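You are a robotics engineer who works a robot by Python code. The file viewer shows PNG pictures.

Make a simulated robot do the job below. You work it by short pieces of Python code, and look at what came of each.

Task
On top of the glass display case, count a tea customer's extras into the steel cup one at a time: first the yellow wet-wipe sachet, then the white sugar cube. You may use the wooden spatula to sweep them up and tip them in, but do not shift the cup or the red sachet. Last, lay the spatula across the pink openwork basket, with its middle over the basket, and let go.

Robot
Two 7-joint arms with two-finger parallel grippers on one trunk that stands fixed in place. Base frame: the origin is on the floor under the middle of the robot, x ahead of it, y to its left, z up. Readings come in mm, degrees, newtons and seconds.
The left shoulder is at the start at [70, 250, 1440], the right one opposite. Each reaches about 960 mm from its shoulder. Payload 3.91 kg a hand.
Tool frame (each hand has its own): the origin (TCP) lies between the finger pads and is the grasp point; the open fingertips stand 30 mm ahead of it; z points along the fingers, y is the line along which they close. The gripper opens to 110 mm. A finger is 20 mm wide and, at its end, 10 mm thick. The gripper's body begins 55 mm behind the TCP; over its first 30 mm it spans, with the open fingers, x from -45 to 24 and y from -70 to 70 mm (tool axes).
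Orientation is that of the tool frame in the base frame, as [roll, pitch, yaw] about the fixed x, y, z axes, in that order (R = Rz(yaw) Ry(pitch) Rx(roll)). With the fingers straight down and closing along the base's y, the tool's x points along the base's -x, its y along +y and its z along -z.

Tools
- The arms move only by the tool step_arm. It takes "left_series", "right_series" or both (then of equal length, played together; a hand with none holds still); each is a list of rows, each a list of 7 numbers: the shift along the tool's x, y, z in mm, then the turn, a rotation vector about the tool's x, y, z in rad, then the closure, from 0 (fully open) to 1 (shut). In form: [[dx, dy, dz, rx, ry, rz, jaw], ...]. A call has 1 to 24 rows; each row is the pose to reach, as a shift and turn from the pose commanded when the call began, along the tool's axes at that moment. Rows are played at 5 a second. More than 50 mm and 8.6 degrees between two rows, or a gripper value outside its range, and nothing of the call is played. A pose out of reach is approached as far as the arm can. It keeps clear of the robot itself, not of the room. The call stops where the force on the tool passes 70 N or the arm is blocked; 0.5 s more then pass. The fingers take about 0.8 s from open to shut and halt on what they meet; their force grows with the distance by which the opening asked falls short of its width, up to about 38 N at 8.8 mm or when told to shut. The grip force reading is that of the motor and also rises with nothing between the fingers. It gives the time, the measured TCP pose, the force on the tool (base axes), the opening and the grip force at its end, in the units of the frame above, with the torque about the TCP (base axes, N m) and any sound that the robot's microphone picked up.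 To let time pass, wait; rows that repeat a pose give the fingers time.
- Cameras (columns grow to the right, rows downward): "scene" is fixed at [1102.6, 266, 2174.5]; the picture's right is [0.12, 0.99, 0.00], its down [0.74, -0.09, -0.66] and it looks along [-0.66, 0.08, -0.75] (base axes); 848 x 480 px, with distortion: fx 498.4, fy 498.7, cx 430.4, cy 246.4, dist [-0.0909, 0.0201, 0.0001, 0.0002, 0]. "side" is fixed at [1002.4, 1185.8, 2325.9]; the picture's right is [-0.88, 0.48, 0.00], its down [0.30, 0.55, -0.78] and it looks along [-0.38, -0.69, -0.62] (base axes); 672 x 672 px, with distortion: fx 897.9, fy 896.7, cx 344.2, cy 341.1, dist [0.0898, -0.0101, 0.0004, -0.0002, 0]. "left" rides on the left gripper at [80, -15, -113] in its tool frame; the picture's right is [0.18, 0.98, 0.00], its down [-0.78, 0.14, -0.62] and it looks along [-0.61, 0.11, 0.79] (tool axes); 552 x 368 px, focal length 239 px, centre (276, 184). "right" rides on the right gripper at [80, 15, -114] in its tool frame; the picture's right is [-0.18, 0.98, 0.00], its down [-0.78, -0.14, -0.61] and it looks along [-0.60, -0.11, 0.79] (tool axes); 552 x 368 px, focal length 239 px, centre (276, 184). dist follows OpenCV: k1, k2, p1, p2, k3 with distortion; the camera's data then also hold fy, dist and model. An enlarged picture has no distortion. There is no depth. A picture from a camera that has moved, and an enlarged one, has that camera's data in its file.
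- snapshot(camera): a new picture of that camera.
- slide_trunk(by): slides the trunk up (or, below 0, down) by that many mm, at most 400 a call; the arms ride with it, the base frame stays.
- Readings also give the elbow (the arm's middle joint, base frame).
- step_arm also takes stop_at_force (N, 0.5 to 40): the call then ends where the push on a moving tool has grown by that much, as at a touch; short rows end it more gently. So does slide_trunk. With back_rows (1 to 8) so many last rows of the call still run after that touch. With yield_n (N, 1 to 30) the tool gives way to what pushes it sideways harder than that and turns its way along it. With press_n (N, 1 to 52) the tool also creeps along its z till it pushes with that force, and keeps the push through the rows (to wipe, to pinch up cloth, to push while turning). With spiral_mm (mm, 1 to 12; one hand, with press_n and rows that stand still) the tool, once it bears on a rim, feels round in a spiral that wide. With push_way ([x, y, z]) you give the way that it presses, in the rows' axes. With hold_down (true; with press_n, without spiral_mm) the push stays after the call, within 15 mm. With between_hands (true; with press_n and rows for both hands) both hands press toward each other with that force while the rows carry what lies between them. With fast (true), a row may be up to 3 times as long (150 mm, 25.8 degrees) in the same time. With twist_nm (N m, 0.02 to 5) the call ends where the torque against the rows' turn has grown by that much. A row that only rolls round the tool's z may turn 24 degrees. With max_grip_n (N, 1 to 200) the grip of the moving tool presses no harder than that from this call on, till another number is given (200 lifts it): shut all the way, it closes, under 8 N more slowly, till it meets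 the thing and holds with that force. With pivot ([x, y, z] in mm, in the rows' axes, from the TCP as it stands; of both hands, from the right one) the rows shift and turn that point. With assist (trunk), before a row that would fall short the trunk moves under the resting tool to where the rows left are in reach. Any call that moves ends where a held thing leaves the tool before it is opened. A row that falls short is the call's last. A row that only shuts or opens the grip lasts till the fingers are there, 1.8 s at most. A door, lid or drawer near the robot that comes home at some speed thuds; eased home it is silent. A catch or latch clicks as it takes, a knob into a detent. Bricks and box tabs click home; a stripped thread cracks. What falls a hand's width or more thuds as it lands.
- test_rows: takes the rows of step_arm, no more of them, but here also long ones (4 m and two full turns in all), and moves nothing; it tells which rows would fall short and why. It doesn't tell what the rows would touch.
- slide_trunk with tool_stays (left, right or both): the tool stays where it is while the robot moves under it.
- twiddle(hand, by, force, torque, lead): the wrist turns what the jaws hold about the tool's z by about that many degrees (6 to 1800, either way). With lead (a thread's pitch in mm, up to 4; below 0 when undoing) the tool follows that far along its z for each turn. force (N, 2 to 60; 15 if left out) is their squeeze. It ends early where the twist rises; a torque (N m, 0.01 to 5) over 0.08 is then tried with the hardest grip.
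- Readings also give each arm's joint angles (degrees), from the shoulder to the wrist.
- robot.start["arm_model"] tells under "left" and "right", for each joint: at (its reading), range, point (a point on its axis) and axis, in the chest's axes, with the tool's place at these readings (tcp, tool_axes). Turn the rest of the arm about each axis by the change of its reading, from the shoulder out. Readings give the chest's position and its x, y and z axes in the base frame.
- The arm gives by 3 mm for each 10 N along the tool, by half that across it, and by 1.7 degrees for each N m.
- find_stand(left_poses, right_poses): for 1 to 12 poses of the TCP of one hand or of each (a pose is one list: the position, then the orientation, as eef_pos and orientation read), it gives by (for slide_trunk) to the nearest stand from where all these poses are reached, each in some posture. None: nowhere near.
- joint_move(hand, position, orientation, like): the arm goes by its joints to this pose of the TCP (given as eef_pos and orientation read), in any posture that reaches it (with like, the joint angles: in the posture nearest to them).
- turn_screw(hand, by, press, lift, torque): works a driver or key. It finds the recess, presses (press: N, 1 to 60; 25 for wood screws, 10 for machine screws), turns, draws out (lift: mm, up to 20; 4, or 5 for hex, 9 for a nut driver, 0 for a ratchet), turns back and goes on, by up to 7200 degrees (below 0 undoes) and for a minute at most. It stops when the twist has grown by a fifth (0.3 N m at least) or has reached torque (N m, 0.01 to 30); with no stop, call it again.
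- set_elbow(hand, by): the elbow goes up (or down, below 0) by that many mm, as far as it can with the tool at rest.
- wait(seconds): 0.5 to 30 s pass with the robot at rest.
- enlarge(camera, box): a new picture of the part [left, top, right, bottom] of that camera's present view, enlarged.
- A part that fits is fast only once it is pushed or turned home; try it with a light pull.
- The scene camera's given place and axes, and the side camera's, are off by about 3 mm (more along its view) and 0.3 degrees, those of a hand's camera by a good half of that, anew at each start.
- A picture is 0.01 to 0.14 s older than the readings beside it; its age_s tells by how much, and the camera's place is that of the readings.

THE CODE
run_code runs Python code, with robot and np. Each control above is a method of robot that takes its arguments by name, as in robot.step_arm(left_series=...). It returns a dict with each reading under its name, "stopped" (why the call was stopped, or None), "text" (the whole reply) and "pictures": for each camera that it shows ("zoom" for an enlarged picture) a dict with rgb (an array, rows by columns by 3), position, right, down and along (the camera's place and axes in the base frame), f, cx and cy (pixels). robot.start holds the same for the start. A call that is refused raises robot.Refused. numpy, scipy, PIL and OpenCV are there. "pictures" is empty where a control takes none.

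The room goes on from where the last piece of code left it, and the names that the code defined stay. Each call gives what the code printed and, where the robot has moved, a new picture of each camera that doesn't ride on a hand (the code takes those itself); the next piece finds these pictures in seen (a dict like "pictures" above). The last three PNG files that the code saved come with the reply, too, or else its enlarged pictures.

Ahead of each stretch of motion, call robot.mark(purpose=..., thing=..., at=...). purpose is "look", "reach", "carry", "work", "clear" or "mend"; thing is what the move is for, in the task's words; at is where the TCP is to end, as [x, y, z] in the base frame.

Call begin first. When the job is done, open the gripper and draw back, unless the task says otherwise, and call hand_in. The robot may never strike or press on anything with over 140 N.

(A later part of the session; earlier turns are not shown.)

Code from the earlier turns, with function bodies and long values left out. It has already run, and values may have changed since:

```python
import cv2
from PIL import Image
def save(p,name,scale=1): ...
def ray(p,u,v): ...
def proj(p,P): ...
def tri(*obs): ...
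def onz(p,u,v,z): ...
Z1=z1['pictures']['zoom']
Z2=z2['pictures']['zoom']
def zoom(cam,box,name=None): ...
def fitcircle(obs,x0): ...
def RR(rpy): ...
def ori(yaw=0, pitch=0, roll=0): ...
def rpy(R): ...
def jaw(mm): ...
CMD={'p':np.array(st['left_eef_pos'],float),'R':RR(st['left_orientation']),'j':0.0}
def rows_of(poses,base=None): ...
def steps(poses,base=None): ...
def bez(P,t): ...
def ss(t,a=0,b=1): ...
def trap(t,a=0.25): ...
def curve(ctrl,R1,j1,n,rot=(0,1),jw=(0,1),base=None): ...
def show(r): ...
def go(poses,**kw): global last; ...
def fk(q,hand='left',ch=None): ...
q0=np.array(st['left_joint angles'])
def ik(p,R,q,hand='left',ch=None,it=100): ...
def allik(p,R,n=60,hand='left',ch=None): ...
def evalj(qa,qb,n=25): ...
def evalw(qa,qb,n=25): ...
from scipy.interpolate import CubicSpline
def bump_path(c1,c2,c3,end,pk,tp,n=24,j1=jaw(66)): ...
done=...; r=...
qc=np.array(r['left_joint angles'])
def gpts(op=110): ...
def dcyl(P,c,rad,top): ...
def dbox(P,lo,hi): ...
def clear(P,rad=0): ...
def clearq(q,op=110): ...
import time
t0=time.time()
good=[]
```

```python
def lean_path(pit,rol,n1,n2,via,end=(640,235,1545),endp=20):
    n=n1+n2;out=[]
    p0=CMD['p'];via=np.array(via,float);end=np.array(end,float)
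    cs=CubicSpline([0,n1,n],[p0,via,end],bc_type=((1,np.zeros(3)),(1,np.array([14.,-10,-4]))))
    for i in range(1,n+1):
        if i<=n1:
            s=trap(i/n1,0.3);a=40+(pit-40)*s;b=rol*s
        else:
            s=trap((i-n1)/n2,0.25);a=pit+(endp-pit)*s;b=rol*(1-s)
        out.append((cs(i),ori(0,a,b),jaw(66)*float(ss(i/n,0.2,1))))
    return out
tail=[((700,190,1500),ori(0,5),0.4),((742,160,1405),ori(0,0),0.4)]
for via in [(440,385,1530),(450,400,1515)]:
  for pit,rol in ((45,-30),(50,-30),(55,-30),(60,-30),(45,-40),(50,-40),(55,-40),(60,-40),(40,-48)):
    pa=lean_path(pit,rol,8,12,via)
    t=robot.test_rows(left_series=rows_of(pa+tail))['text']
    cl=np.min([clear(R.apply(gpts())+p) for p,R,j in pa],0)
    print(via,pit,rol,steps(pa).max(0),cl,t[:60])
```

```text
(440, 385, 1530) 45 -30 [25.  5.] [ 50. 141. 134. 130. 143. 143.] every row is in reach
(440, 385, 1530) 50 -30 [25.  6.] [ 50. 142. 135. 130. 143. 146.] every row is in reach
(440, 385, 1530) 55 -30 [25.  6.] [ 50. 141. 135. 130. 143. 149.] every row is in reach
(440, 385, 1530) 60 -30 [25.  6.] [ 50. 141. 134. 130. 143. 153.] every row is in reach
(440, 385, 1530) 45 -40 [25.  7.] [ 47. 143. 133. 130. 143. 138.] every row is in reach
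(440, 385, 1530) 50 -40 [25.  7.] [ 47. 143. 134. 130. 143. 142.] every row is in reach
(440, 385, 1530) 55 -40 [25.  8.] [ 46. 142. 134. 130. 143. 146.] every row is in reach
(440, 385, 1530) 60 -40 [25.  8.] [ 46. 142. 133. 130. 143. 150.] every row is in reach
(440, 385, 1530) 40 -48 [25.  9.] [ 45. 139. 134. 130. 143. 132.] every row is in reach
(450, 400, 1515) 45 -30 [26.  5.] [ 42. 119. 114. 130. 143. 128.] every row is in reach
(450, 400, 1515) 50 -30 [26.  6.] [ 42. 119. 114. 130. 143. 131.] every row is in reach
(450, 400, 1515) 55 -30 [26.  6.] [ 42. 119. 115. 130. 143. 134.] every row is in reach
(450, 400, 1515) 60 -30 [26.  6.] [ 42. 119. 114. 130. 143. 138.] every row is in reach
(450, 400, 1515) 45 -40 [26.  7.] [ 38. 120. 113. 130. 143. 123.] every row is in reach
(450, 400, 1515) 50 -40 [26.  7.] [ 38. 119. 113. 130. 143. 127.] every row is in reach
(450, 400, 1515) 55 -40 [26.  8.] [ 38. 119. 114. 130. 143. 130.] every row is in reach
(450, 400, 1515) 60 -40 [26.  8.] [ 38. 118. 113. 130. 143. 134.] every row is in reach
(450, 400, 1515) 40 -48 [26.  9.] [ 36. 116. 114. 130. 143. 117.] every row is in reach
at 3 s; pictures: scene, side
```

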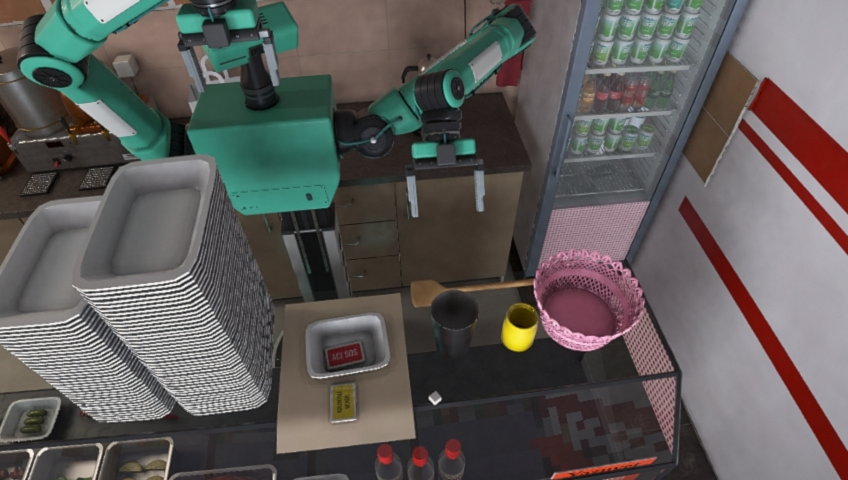

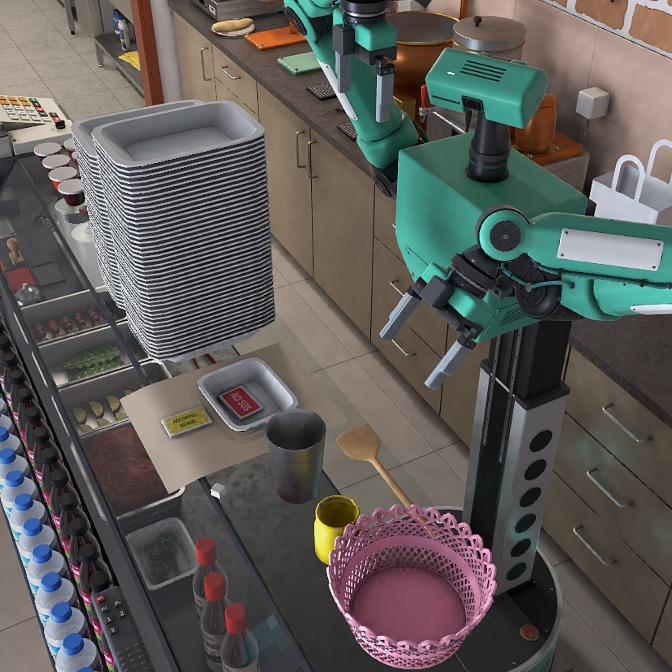

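```python
np.set_printoptions(precision=1,suppress=True,linewidth=150)
pa=lean_path(48,-33,7,11,(444,382,1533),end=(650,228,1540),endp=16)
t=robot.test_rows(left_series=rows_of(pa+tail))['text'];print(t,steps(pa).max(0),np.min([clear(R.apply(gpts())+p) for p,R,j in pa],0))
if t.startswith('every'):
    robot.mark(purpose='reach',thing='yellow wet-wipe sachet',at=[742,160,1370])
    r=go(pa)
    q=np.array(r['left_joint angles'])
    if r['stopped'] is None and q[1]<80 and r['left_elbow'][2]>1470:
        path=curve([(710,182,1522),(742,160,1480),(742,160,1405)],ori(0,0),jaw(66),8,rot=(0,0.85))
        t=robot.test_rows(left_series=rows_of(path))['text'];print(t,steps(path).max(0))
        if t.startswith('every'):
            go(path)
            H1=robot.snapshot(camera='left')['pictures']['left'];save(H1,'h1.png',2)
            F1=zoom('scene',[280,350,420,440],'f1.png');F2=zoom('side',[125,345,237,457],'f2.png')
```

```text
every row is in reach [28.3  6.9] [ 43.5 143.9 133.3 123.  138.4 146. ]
time_s: 6.6
left_eef_pos: [650.3, 228.7, 1535.2]
left_orientation: [-179.7, 15.8, 180.0]
left_force: [-0.2, 0.0, -0.3]
left_moment: [0.01, -0.05, 0.03]
left_opening: 66.6
left_gripper_force: 0.1
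left_joint angles: [111.8, 38.1, -80.1, 85.4, -86.3, 103.6, -131.9]
left_elbow: [369.7, 481.8, 1563.8]
right_eef_pos: [345.3, 48.4, 1778.1]
right_orientation: [-179.9, -0.1, -180.0]
right_force: [0.3, 0.0, 0.1]
right_moment: [-0.02, 0.01, 0.0]
right_opening: 110.2
right_gripper_force: 0.0
right_joint angles: [152.8, 5.8, -89.6, 67.6, -30.3, 115.1, -103.5]
right_elbow: [252.5, -270.3, 1796.5]
left joints allow a turn about the tool's z of: [40.0, -300.0]
trunk travel left (down, up): [-875.0, 65.0]
chest position: [4.4, 0.5, 1439.8]
chest axes: [[1.0, 0.0001, -0.0037], [-0.0001, 1.0, -0.0008], [0.0037, 0.0008, 1.0]]
every row is in reach [32.3  3.1]
time_s: 8.6
left_eef_pos: [742.8, 156.5, 1405.9]
left_orientation: [179.9, -0.3, 179.7]
left_force: [0.2, 0.8, 0.1]
left_moment: [-0.02, 0.06, -0.01]
left_opening: 66.6
left_gripper_force: 0.1
left_joint angles: [101.0, 20.0, -85.0, 58.2, -85.8, 102.9, -141.0]
left_elbow: [446.0, 368.2, 1515.4]
right_eef_pos: [344.2, 48.3, 1776.4]
right_orientation: [-179.9, -0.1, -180.0]
right_force: [-0.3, 0.2, 0.0]
right_moment: [0.0, -0.01, -0.04]
right_opening: 110.2
right_gripper_force: 0.1
right_joint angles: [152.9, 5.8, -89.5, 67.6, -30.3, 115.1, -103.4]
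right_elbow: [253.4, -272.5, 1798.7]
left joints allow a turn about the tool's z of: [30.0, -310.0]
trunk travel left (down, up): [-875.0, 65.0]
chest position: [4.7, 0.2, 1439.8]
chest axes: [[1.0, 0.0, -0.0039], [0.0, 1.0, -0.0006], [0.0039, 0.0006, 1.0]]
at 9 s; pictures: scene, side, h1.png, f1.png, f2.png
```

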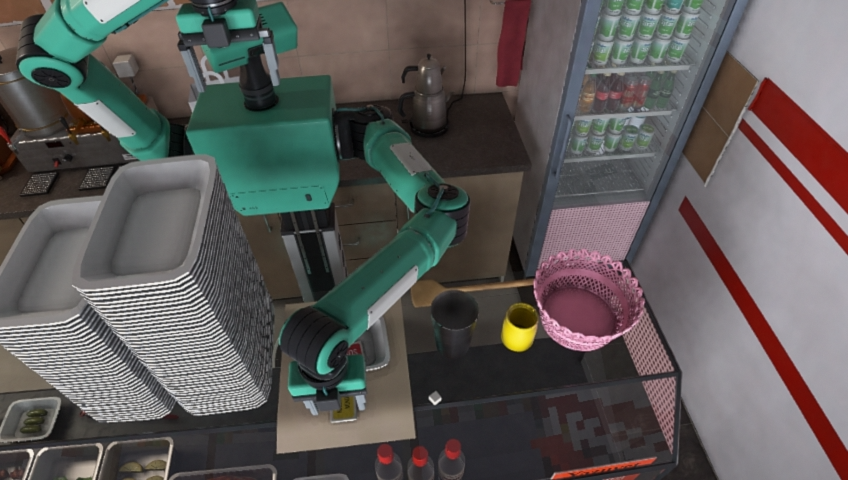

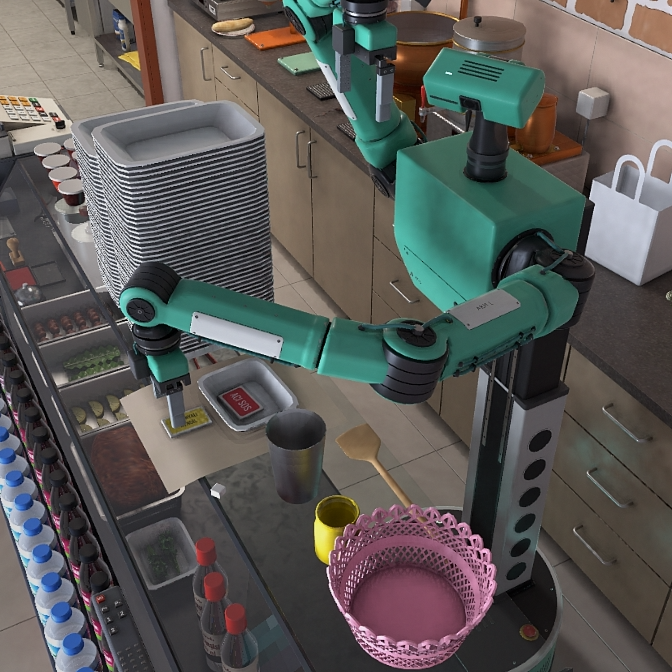

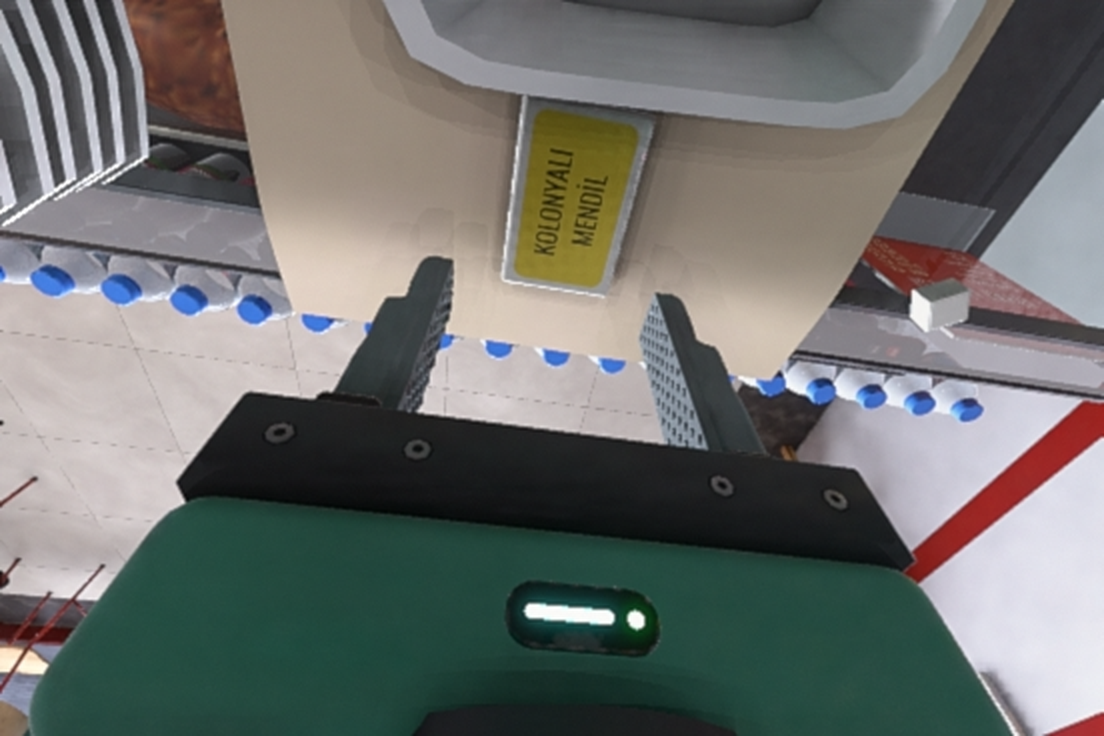

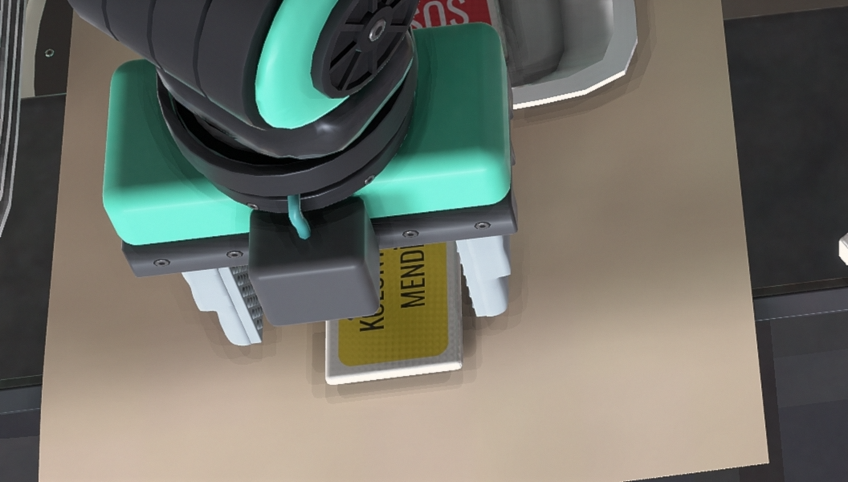

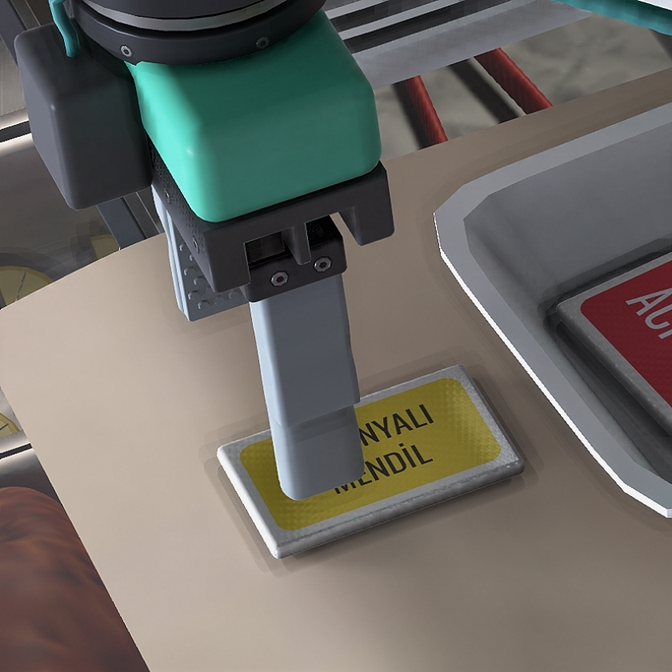

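```python
np.set_printoptions(precision=2,suppress=True,linewidth=150)
s=robot.snapshot(camera='left');print(s['text'][:400]);H1=s['pictures']['left'];print(H1['position'])
G1=zoom('left',[210,35,360,175],'g1.png');G2=zoom('left',[425,120,517,181],'g2.png')
print(G1['rgb'].shape,G2['rgb'].shape)
Tn=np.array(s.get('left_eef_pos',last['left_eef_pos']));Rn=RR(s.get('left_orientation',last['left_orientation']))
def draw(p,pts,name,scale=1):
    im=np.ascontiguousarray(p['rgb']).astype(np.uint8)
    if scale!=1: im=cv2.resize(im,None,fx=scale,fy=scale,interpolation=cv2.INTER_CUBIC)
    for P in pts:
        u,v=(proj(p,P)+0.5)*scale-0.5
        cv2.drawMarker(im,(int(round(u)),int(round(v))),(255,0,0),cv2.MARKER_CROSS,7,1)
    Image.fromarray(im).save(name);return im
tips=[Tn+Rn.apply([x,sg*(33.3+d),30]) for x in (-10,10) for sg in (-1,1) for d in (0,10)]
sach=[(685.8,138.5,1344.5),(686,181.5,1344.5),(754.3,182,1344.5),(754.3,138,1344.5)]
cube=[(723.24,323.62,1351.6),(736.01,331.65,1351.6),(743.94,319.19,1351.6),(731.45,310.75,1351.6)]
a=draw(G1,tips+sach,'g1.png',2);b=draw(G2,cube,'g2.png',1.5)
c=draw(F1,tips+sach,'tmp.png');d=draw(F2,tips+sach,'tmp2.png')
both=np.zeros((672,848+672,3),np.uint8);both[:c.shape[0],:848]=c;both[:,848:]=d
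import os;os.remove('tmp.png');os.remove('tmp2.png')
Image.fromarray(both).save('f12.png')
```

```text
taken
[ 663.   142.9 1519.1]
(368, 552, 3) (368, 552, 3)
at 9 s; pictures: g1.png, g2.png, f12.png
```

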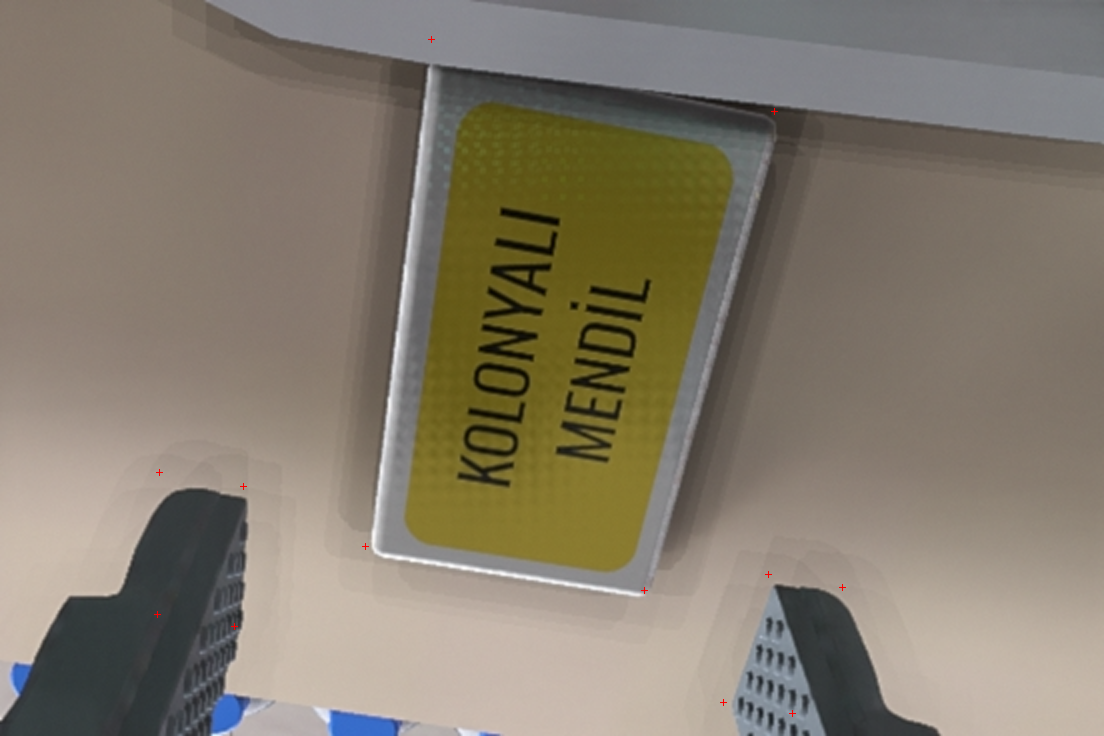

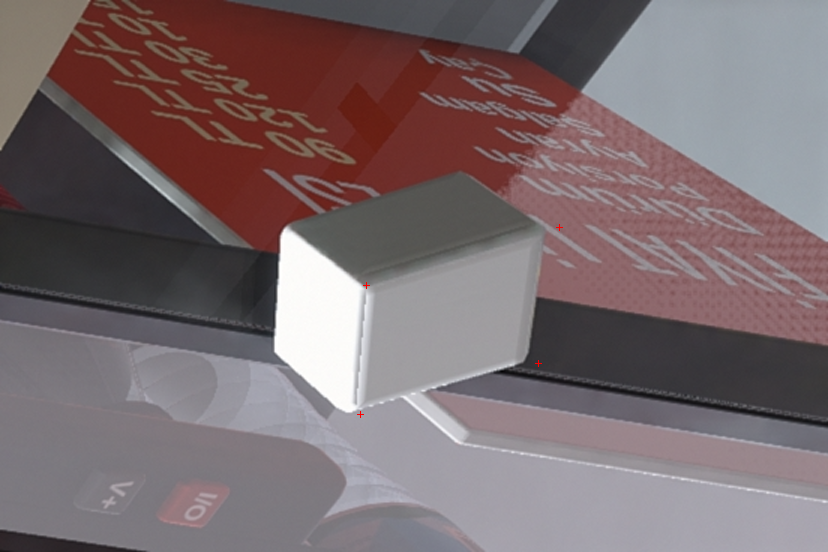

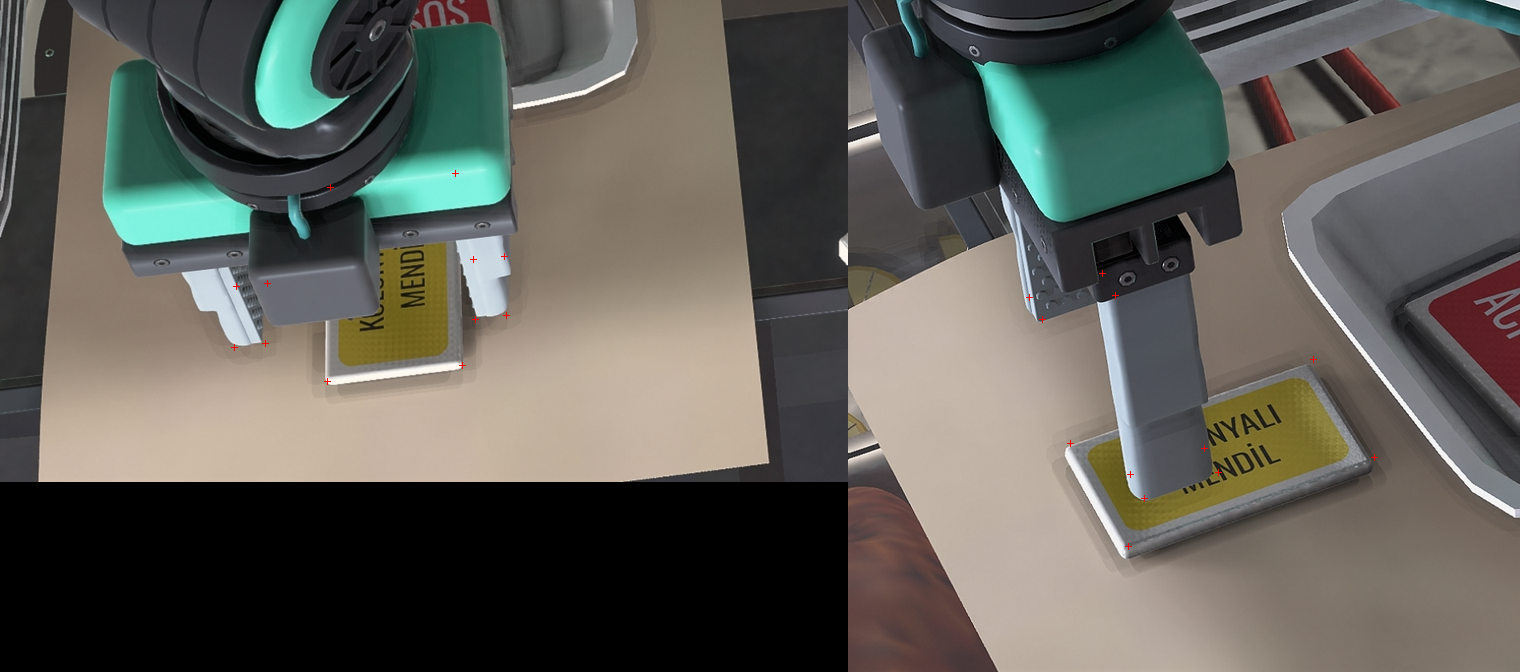

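```python
np.set_printoptions(precision=1,suppress=True,linewidth=150)
zs=[1398,1390,1383,1378,1375]+list(np.arange(1373.5,1364.5,-1.0))
pl=[]
for i,z in enumerate(zs):
    f=min(1,(i+1)/4)
    pl.append(((742+1.0*f,160+1.0*f,z),ori(0,0),jaw(66-6*f)))
robot.mark(purpose='reach',thing='yellow wet-wipe sachet',at=[743,160,1370])
r=go(pl,stop_at_force=2.5)
G1=zoom('left',[200,70,370,183],'g1.png');F2=zoom('side',[135,380,225,470],'f2.png');F1=zoom('scene',[295,375,395,435],'f1.png')
```

```text
time_s: 11.7
left_eef_pos: [743.7, 161.1, 1371.1]
left_orientation: [-180.0, 0.1, 179.8]
left_force: [-0.2, 0.4, 0.4]
left_moment: [0.0, 0.04, 0.0]
left_opening: 60.0
left_gripper_force: 0.0
left_joint angles: [98.4, 21.5, -85.6, 60.9, -87.0, 100.1, -140.3]
left_elbow: [444.4, 378.3, 1498.3]
right_eef_pos: [344.6, 48.4, 1776.3]
right_orientation: [-179.9, -0.1, -180.0]
right_force: [0.2, 0.2, 0.1]
right_moment: [0.01, 0.0, -0.04]
right_opening: 110.2
right_gripper_force: 0.1
right_joint angles: [152.9, 5.8, -89.5, 67.6, -30.3, 115.1, -103.4]
right_elbow: [252.7, -270.7, 1796.1]
left joints allow a turn about the tool's z of: [30.0, -310.0]
trunk travel left (down, up): [-876.0, 64.0]
chest position: [4.7, 0.3, 1439.8]
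chest axes: [[1.0, 0.0, -0.0039], [0.0, 1.0, -0.0007], [0.0039, 0.0007, 1.0]]
stopped in row 12 (left hand): the force on the tool changed by as much as was asked; the commanded pose now lies on the row's line, as far along as the tool got
at 12 s; pictures: scene, side, g1.png, f2.png, f1.png
```

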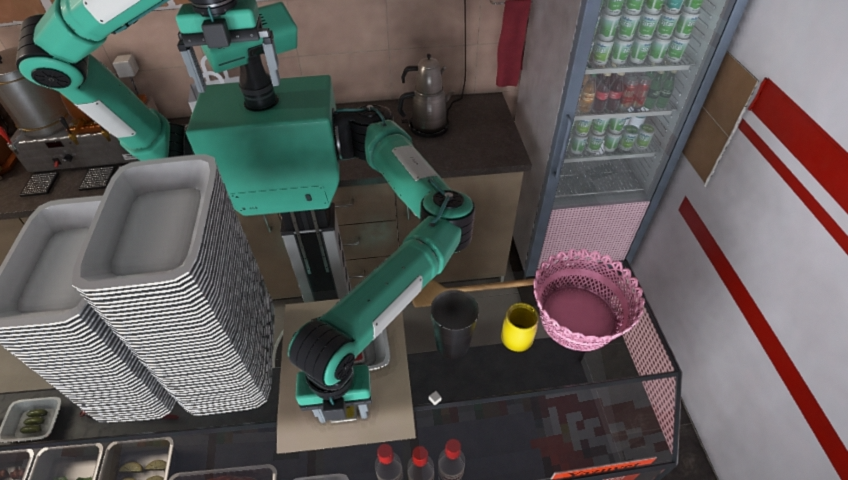

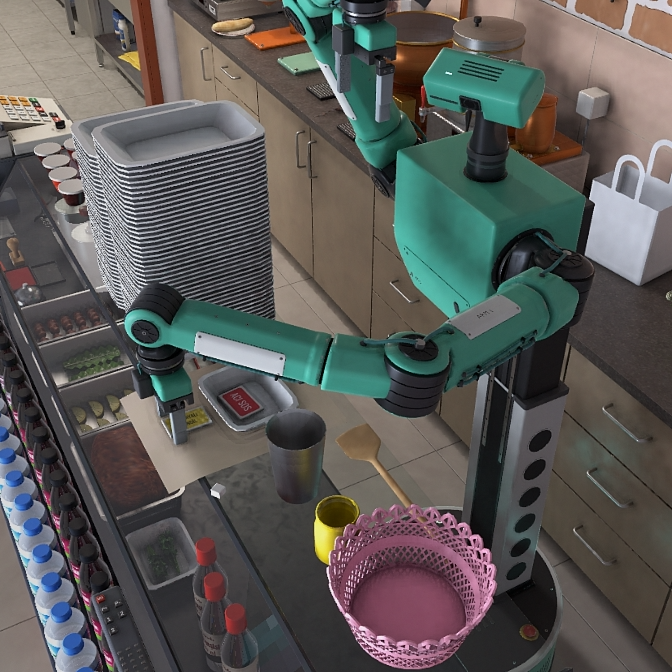

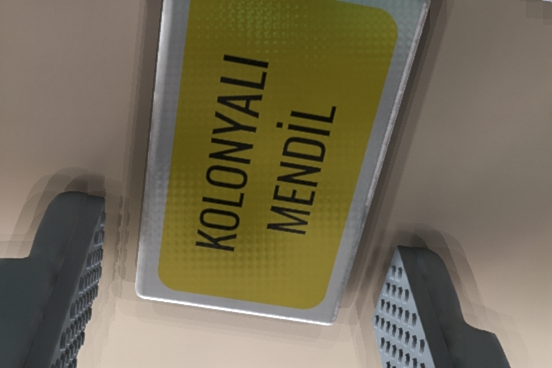

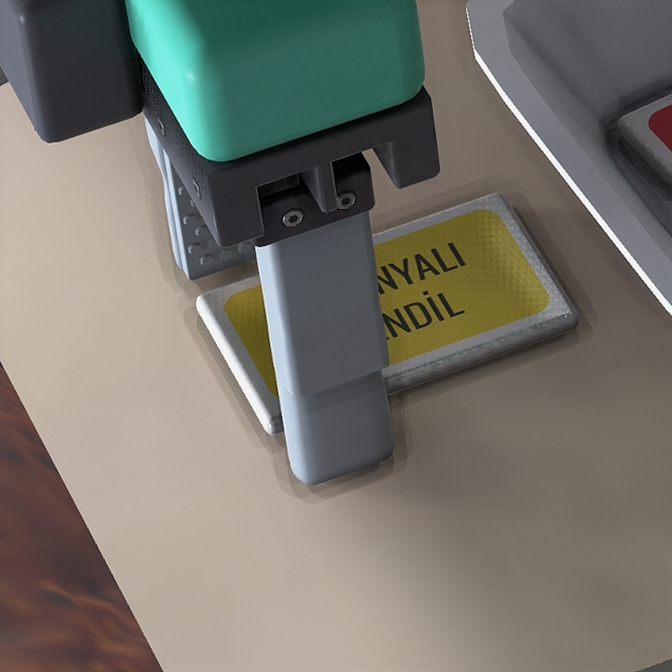

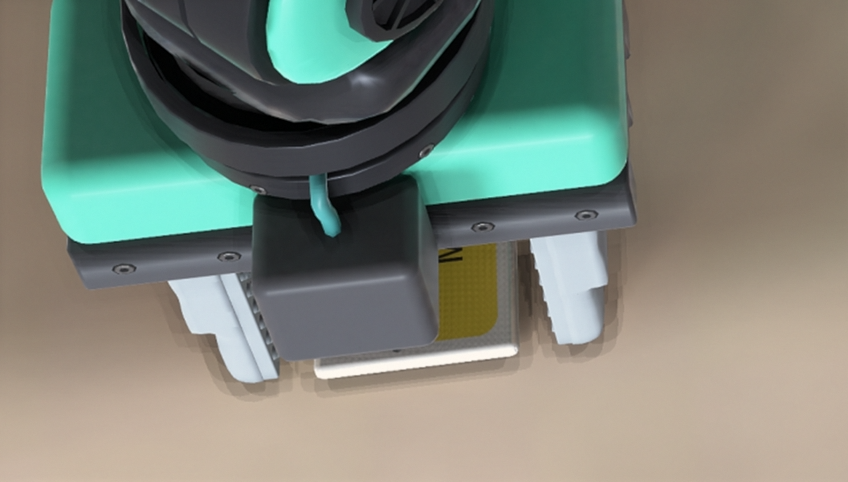

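```python
CMD.update(p=np.array([743,161,1371.0]),R=ori(0,0),j=jaw(60))
robot.mark(purpose='reach',thing='yellow wet-wipe sachet',at=[743,161,1371])
r=go([(CMD['p'].copy(),ori(0,0),1.0)],max_grip_n=8)
G1=zoom('left',[200,70,370,183],'g1.png');F2=zoom('side',[135,380,225,470],'f2.png')
```

```text
time_s: 13.3
left_eef_pos: [743.7, 161.1, 1371.1]
left_orientation: [-179.9, -0.2, 179.8]
left_force: [-0.4, -0.5, -0.1]
left_mean force: [0.06, -0.02, 0.58]
left_moment: [0.01, 0.02, 0.01]
left_opening: 45.0
left_gripper_force: 9.8
left_joint angles: [98.3, 21.4, -85.5, 60.6, -86.8, 100.3, -140.4]
left_elbow: [443.8, 377.6, 1498.4]
right_eef_pos: [344.4, 48.5, 1776.4]
right_orientation: [-179.9, -0.1, -180.0]
right_force: [0.3, 0.1, 0.3]
right_mean force: [-0.13, 0.13, -0.21]
right_moment: [0.0, 0.0, -0.05]
right_opening: 110.2
right_gripper_force: 0.1
right_joint angles: [152.9, 5.8, -89.5, 67.6, -30.3, 115.1, -103.4]
right_elbow: [252.7, -270.7, 1796.1]
left joints allow a turn about the tool's z of: [30.0, -310.0]
trunk travel left (down, up): [-876.0, 64.0]
chest position: [4.7, 0.3, 1439.8]
chest axes: [[1.0, 0.0, -0.0039], [0.0, 1.0, -0.0007], [0.0039, 0.0007, 1.0]]
at 13 s; pictures: scene, side, g1.png, f2.png
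```

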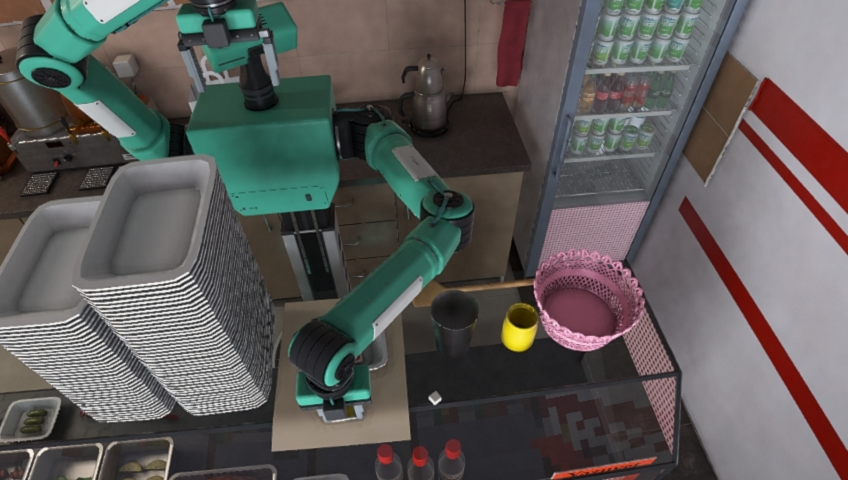

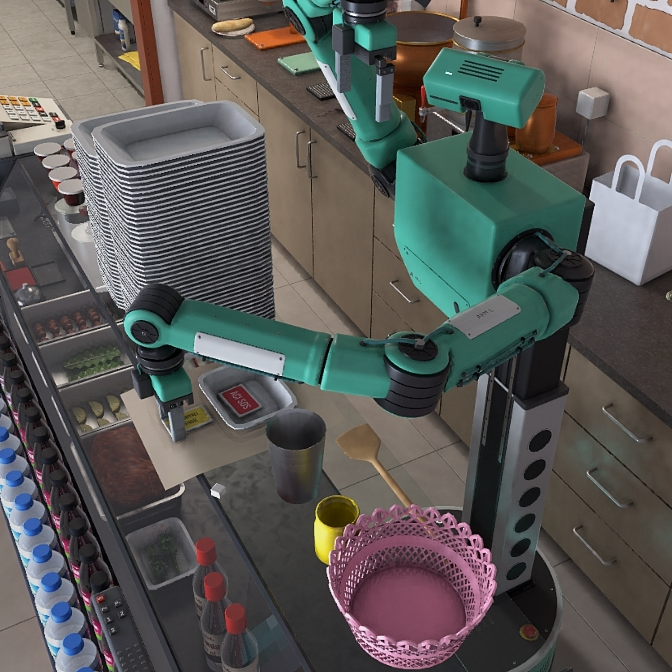

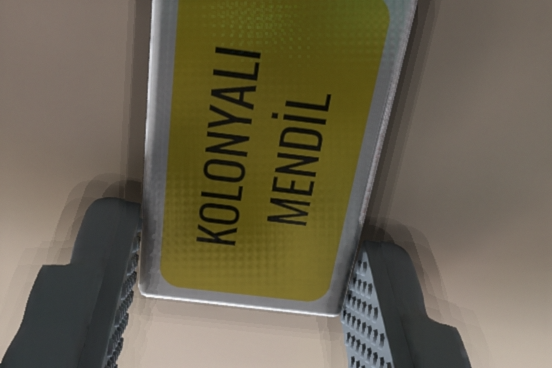

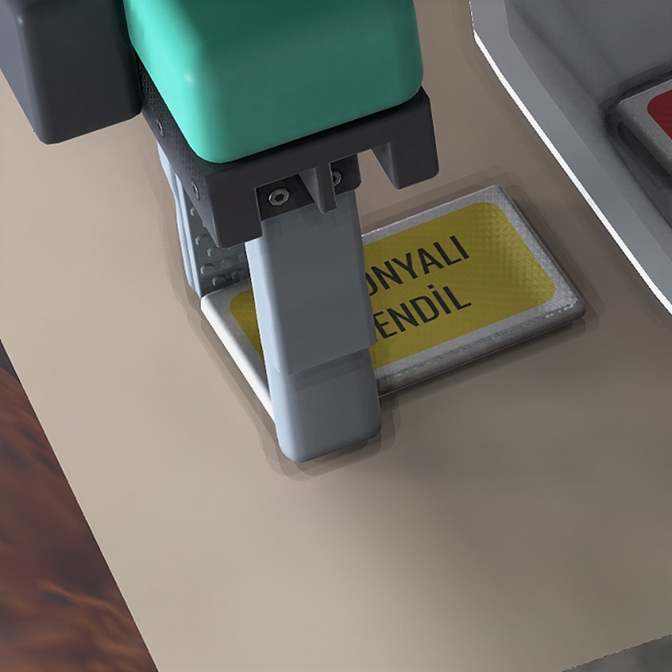

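```python
Z2b=zoom('side',[120,340,360,560],'z2b.png');Z1b=zoom('scene',[270,260,480,460],'z1b.png')
def redpts(p,roi):
    im=np.asarray(p['rgb']).astype(float);m=(im[...,0]>1.9*im[...,1])&(im[...,0]>70)&(im[...,0]>1.6*im[...,2])
    mm=np.zeros_like(m);mm[roi[1]:roi[3],roi[0]:roi[2]]=m[roi[1]:roi[3],roi[0]:roi[2]]
    ys,xs=np.nonzero(mm);P=np.array([onz(p,x,y,1347)[:2] for x,y in zip(xs[::3],ys[::3])],np.float32)
    return cv2.minAreaRect(P)
print(redpts(Z2,(265,150,410,260)));print(redpts(Z2b,(265,150,410,260)))
```

```text
((630.5546875, 162.7637939453125), (35.72654724121094, 61.53270721435547), 7.35891056060791)
((629.421630859375, 158.7989044189453), (35.89681625366211, 61.52002716064453), 6.279387474060059)
at 13 s; pictures: z2b.png, z1b.png
```

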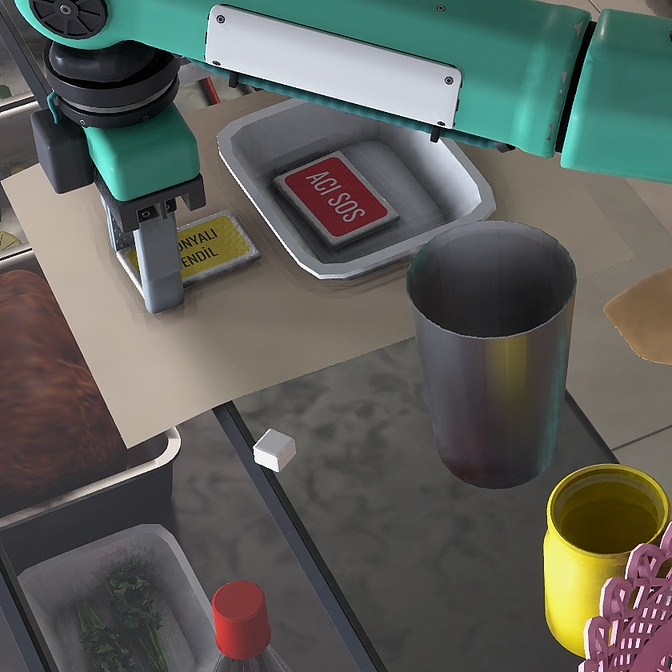

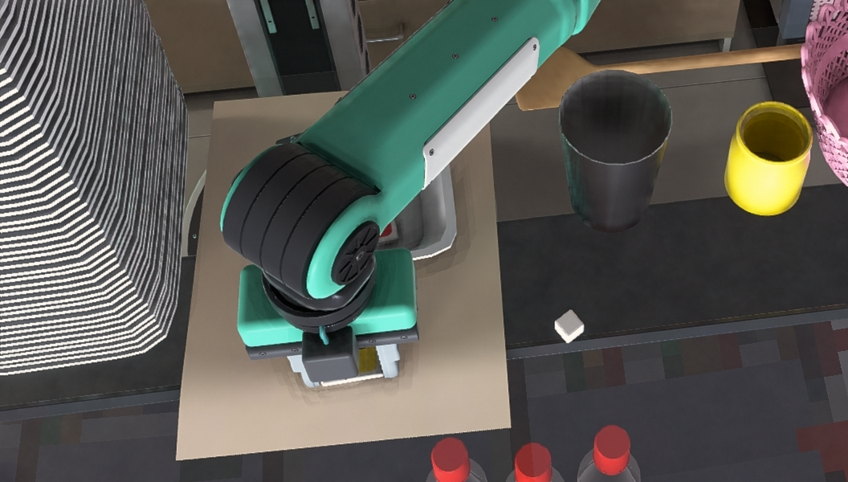

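```python
np.set_printoptions(precision=2,suppress=True,linewidth=150)
A=np.array([onz(Z1,523,423,1332)[:2],onz(Z1,189,465,1332)[:2],onz(Z1,215,105,1340)[:2]])
B=np.array([onz(Z1b,511,428,1332)[:2],onz(Z1b,177,460,1332)[:2],onz(Z1b,214,101,1340)[:2]])
ca,cb=A.mean(0),B.mean(0);Hh=(A-ca).T@(B-cb);th=np.arctan2(Hh[0,1]-Hh[1,0],Hh[0,0]+Hh[1,1])
R2=np.array([[np.cos(th),-np.sin(th)],[np.sin(th),np.cos(th)]])
print(B-A,np.degrees(th))
for P in [(743,195),(743,160),(630,162),(743,127)]: print(P,R2@(np.array(P)-ca)+cb-P)
```

```text
[[ 2.45 -8.86]
 [-4.5  -8.62]
 [-4.35 -1.14]] -1.535102055173322
(743, 195) [-0.22 -7.54]
(743, 160) [-1.16 -7.53]
(630, 162) [-1.06 -4.51]
(743, 127) [-2.04 -7.52]
at 13 s; pictures: none, as the robot has not moved
```

```python
robot.mark(purpose='mend',thing='paper under the red sachet',at=[743,168.5,1371])
r=go([((743+0.3*f,161+7.4*f,1370.85),ori(0,0),1.0) for f in (0.2,0.5,0.8,1.0)])
Z2b=zoom('side',[120,340,360,560],'z2b.png');Z1b=zoom('scene',[270,260,480,460],'z1b.png')
print(redpts(Z2,(265,150,410,260)));print(redpts(Z2b,(265,150,410,260)))
```

```text
time_s: 14.3
left_eef_pos: [743.3, 168.4, 1370.8]
left_orientation: [-179.9, -0.2, 179.8]
left_force: [0.2, -0.7, 0.4]
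left_moment: [0.04, -0.02, 0.0]
left_opening: 45.0
left_gripper_force: 10.3
left_joint angles: [98.3, 22.1, -85.5, 60.9, -86.9, 100.3, -140.8]
left_elbow: [442.3, 378.2, 1496.3]
right_eef_pos: [344.6, 48.5, 1776.3]
right_orientation: [-179.9, -0.1, -180.0]
right_force: [0.1, -0.4, 0.6]
right_moment: [-0.01, 0.0, 0.05]
right_opening: 110.2
right_gripper_force: 0.1
right_joint angles: [152.9, 5.8, -89.5, 67.6, -30.3, 115.1, -103.4]
right_elbow: [252.7, -270.7, 1796.1]
left joints allow a turn about the tool's z of: [30.0, -310.0]
trunk travel left (down, up): [-876.0, 64.0]
chest position: [4.7, 0.3, 1439.8]
chest axes: [[1.0, 0.0, -0.0039], [0.0, 1.0, -0.0007], [0.0039, 0.0007, 1.0]]
((630.5546875, 162.7637939453125), (35.72654724121094, 61.53270721435547), 7.35891056060791)
((629.7317504882812, 163.80410766601562), (35.818580627441406, 61.29304504394531), 7.155262470245361)
at 14 s; pictures: scene, side, z2b.png, z1b.png
```

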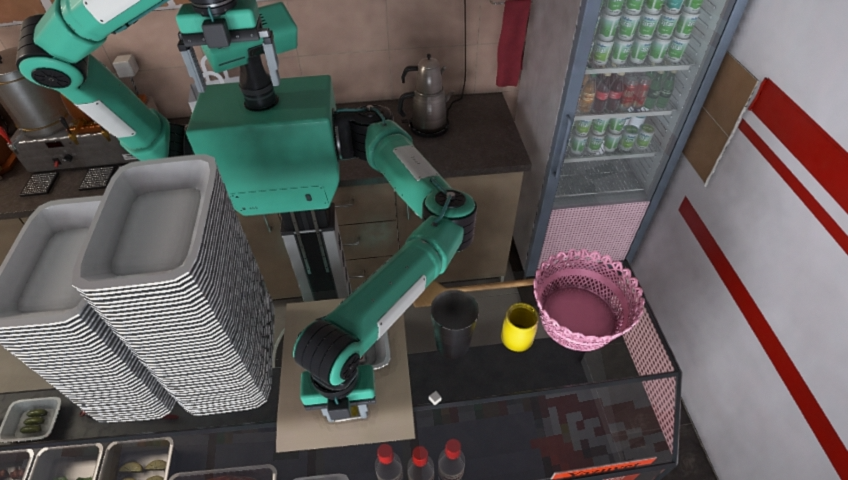

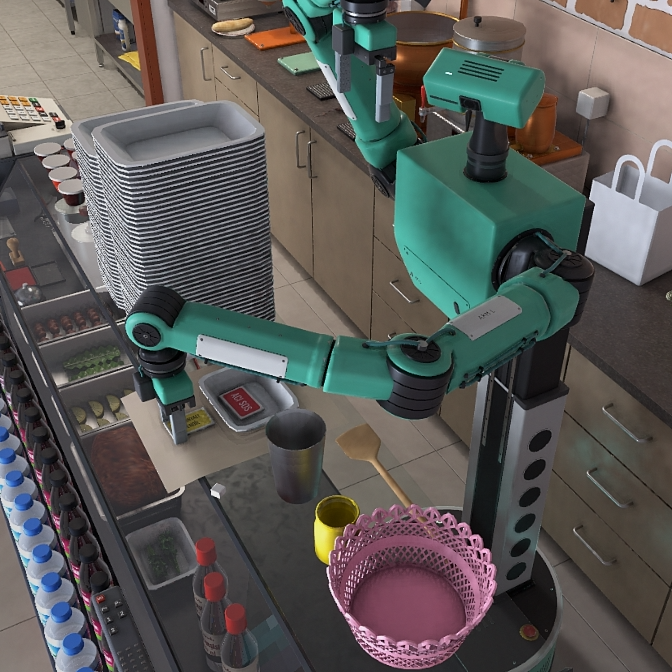

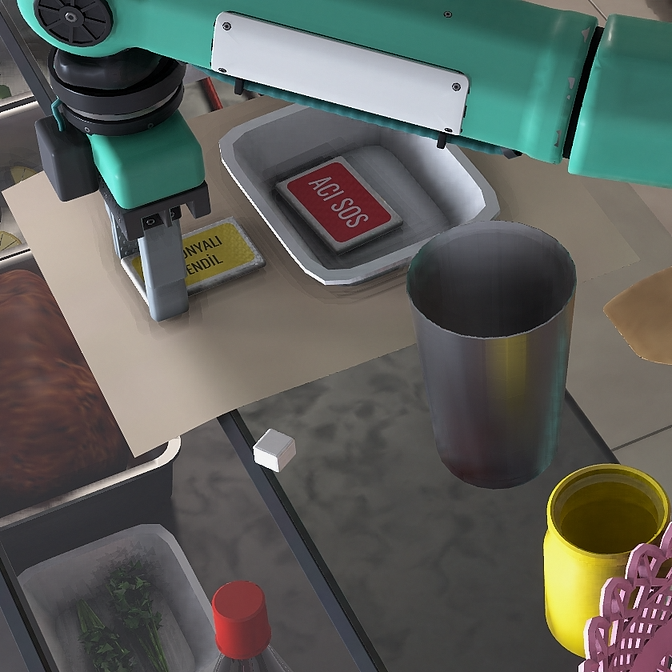

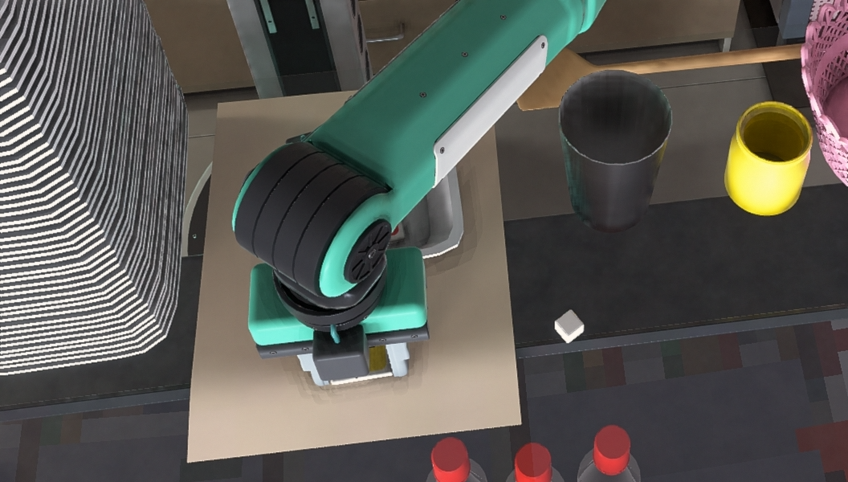

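```python
np.set_printoptions(precision=1,suppress=True,linewidth=150)
SP=np.array([(x,y,z) for x in (-10,25,60) for y in (-23,23) for z in (24,31)],float)
p0=CMD['p'].copy()
lift=[(p0+[0,0,dz],ori(0,0),1.0) for dz in (3,12)]
b=dict(p=lift[-1][0],R=ori(0,0),j=1.0)
P=[b['p'],p0+[0,0,130],(690,235,1570),(615,345,1560),(611,368,1542)]
ts=np.linspace(0,1,400);pts=np.array([bez(P,t) for t in ts]);sl=np.r_[0,np.cumsum(np.linalg.norm(np.diff(pts,axis=0),axis=1))]
n=17;sp=np.minimum(np.minimum(15+5*np.arange(n),26),4+6*np.arange(n)[::-1]);cs_=np.cumsum(sp)/sp.sum()
carry=lift+[(bez(P,np.interp(c*sl[-1],sl,ts)),ori(0,72*trap(((i+1)/n-0.1)/0.85)),1.0) for i,c in enumerate(cs_)]
print(steps(carry).max(0))
for p,R,j in carry[::2]: print(p,clear(R.apply(np.vstack([gpts(45),SP]))+p))
after=[((611,368,1483),ori(0,72),0.5),((620,360,1520),ori(0,60),0.6),((734,321,1500),ori(32,-8),0.6),((738,324,1373),ori(32,-8),0.6)]
t=robot.test_rows(left_series=rows_of(carry+after))['text'];print(t)
if t.startswith('every'):
    robot.mark(purpose='carry',thing='yellow wet-wipe sachet',at=[611,368,1483])
    r=go(carry)
    H2=robot.snapshot(camera='left')['pictures']['left'];save(H2,'h2.png',2)
    F1=zoom('scene',[385,230,535,350],'f1.png');F2=zoom('side',[220,310,400,490],'f2.png')
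```

```text
[23.7  6.6]
[ 743.3  168.4 1373.8] [116.5 303.3 236.1  63.5   9.3   3.8]
[ 743.   168.7 1396.5] [116.1 303.3 237.8  63.9   9.   26.5]
[ 738.6  174.4 1436.8] [112.5 301.2 239.6  69.4  34.6  65.2]
[ 726.2  190.6 1479.4] [108.6 290.9 234.9  85.6  68.4  99.4]
[ 706.8  216.8 1513.5] [ 90.7 271.1 221.9 111.8  91.4 122.4]
[ 682.8  250.2 1536.9] [ 58.4 244.5 195.9 145.2 106.2 137.2]
[ 657.1  287.7 1549.7] [ 29.3 212.9 162.6 182.7 115.1 144.9]
[ 631.6  327.4 1552.7] [ 25.2 177.5 127.7 222.4 128.3 146.2]
[ 615.   357.2 1547.4] [ 20.6 149.2 100.7 252.2 140.2 139.9]
[ 611.  368. 1542.] [ 15.4 137.8  89.2 263.  143.2 131.9]
every row is in reach
time_s: 18.6
left_eef_pos: [610.8, 368.1, 1542.4]
left_orientation: [-179.5, 72.0, -179.6]
left_force: [0.8, 0.3, 0.0]
left_moment: [-0.01, 0.05, 0.05]
left_opening: 45.0
left_gripper_force: 9.7
left_joint angles: [102.8, 73.5, -76.6, 122.2, -129.6, 63.3, -123.6]
left_elbow: [195.4, 626.3, 1472.7]
right_eef_pos: [346.1, 48.0, 1777.7]
right_orientation: [-179.9, -0.1, -180.0]
right_force: [-0.8, 1.0, 0.5]
right_moment: [0.0, -0.03, 0.01]
right_opening: 110.2
right_gripper_force: 0.1
right_joint angles: [152.7, 5.9, -89.6, 67.6, -30.4, 115.1, -103.6]
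right_elbow: [251.4, -273.3, 1795.6]
left joints allow a turn about the tool's z of: [50.0, -350.0]
trunk travel left (down, up): [-876.0, 64.0]
chest position: [3.7, 3.0, 1440.7]
chest axes: [[1.0, 0.0, -0.0028], [0.0, 1.0, -0.0017], [0.0028, 0.0017, 1.0]]
at 19 s; pictures: scene, side, h2.png, f1.png, f2.png
```

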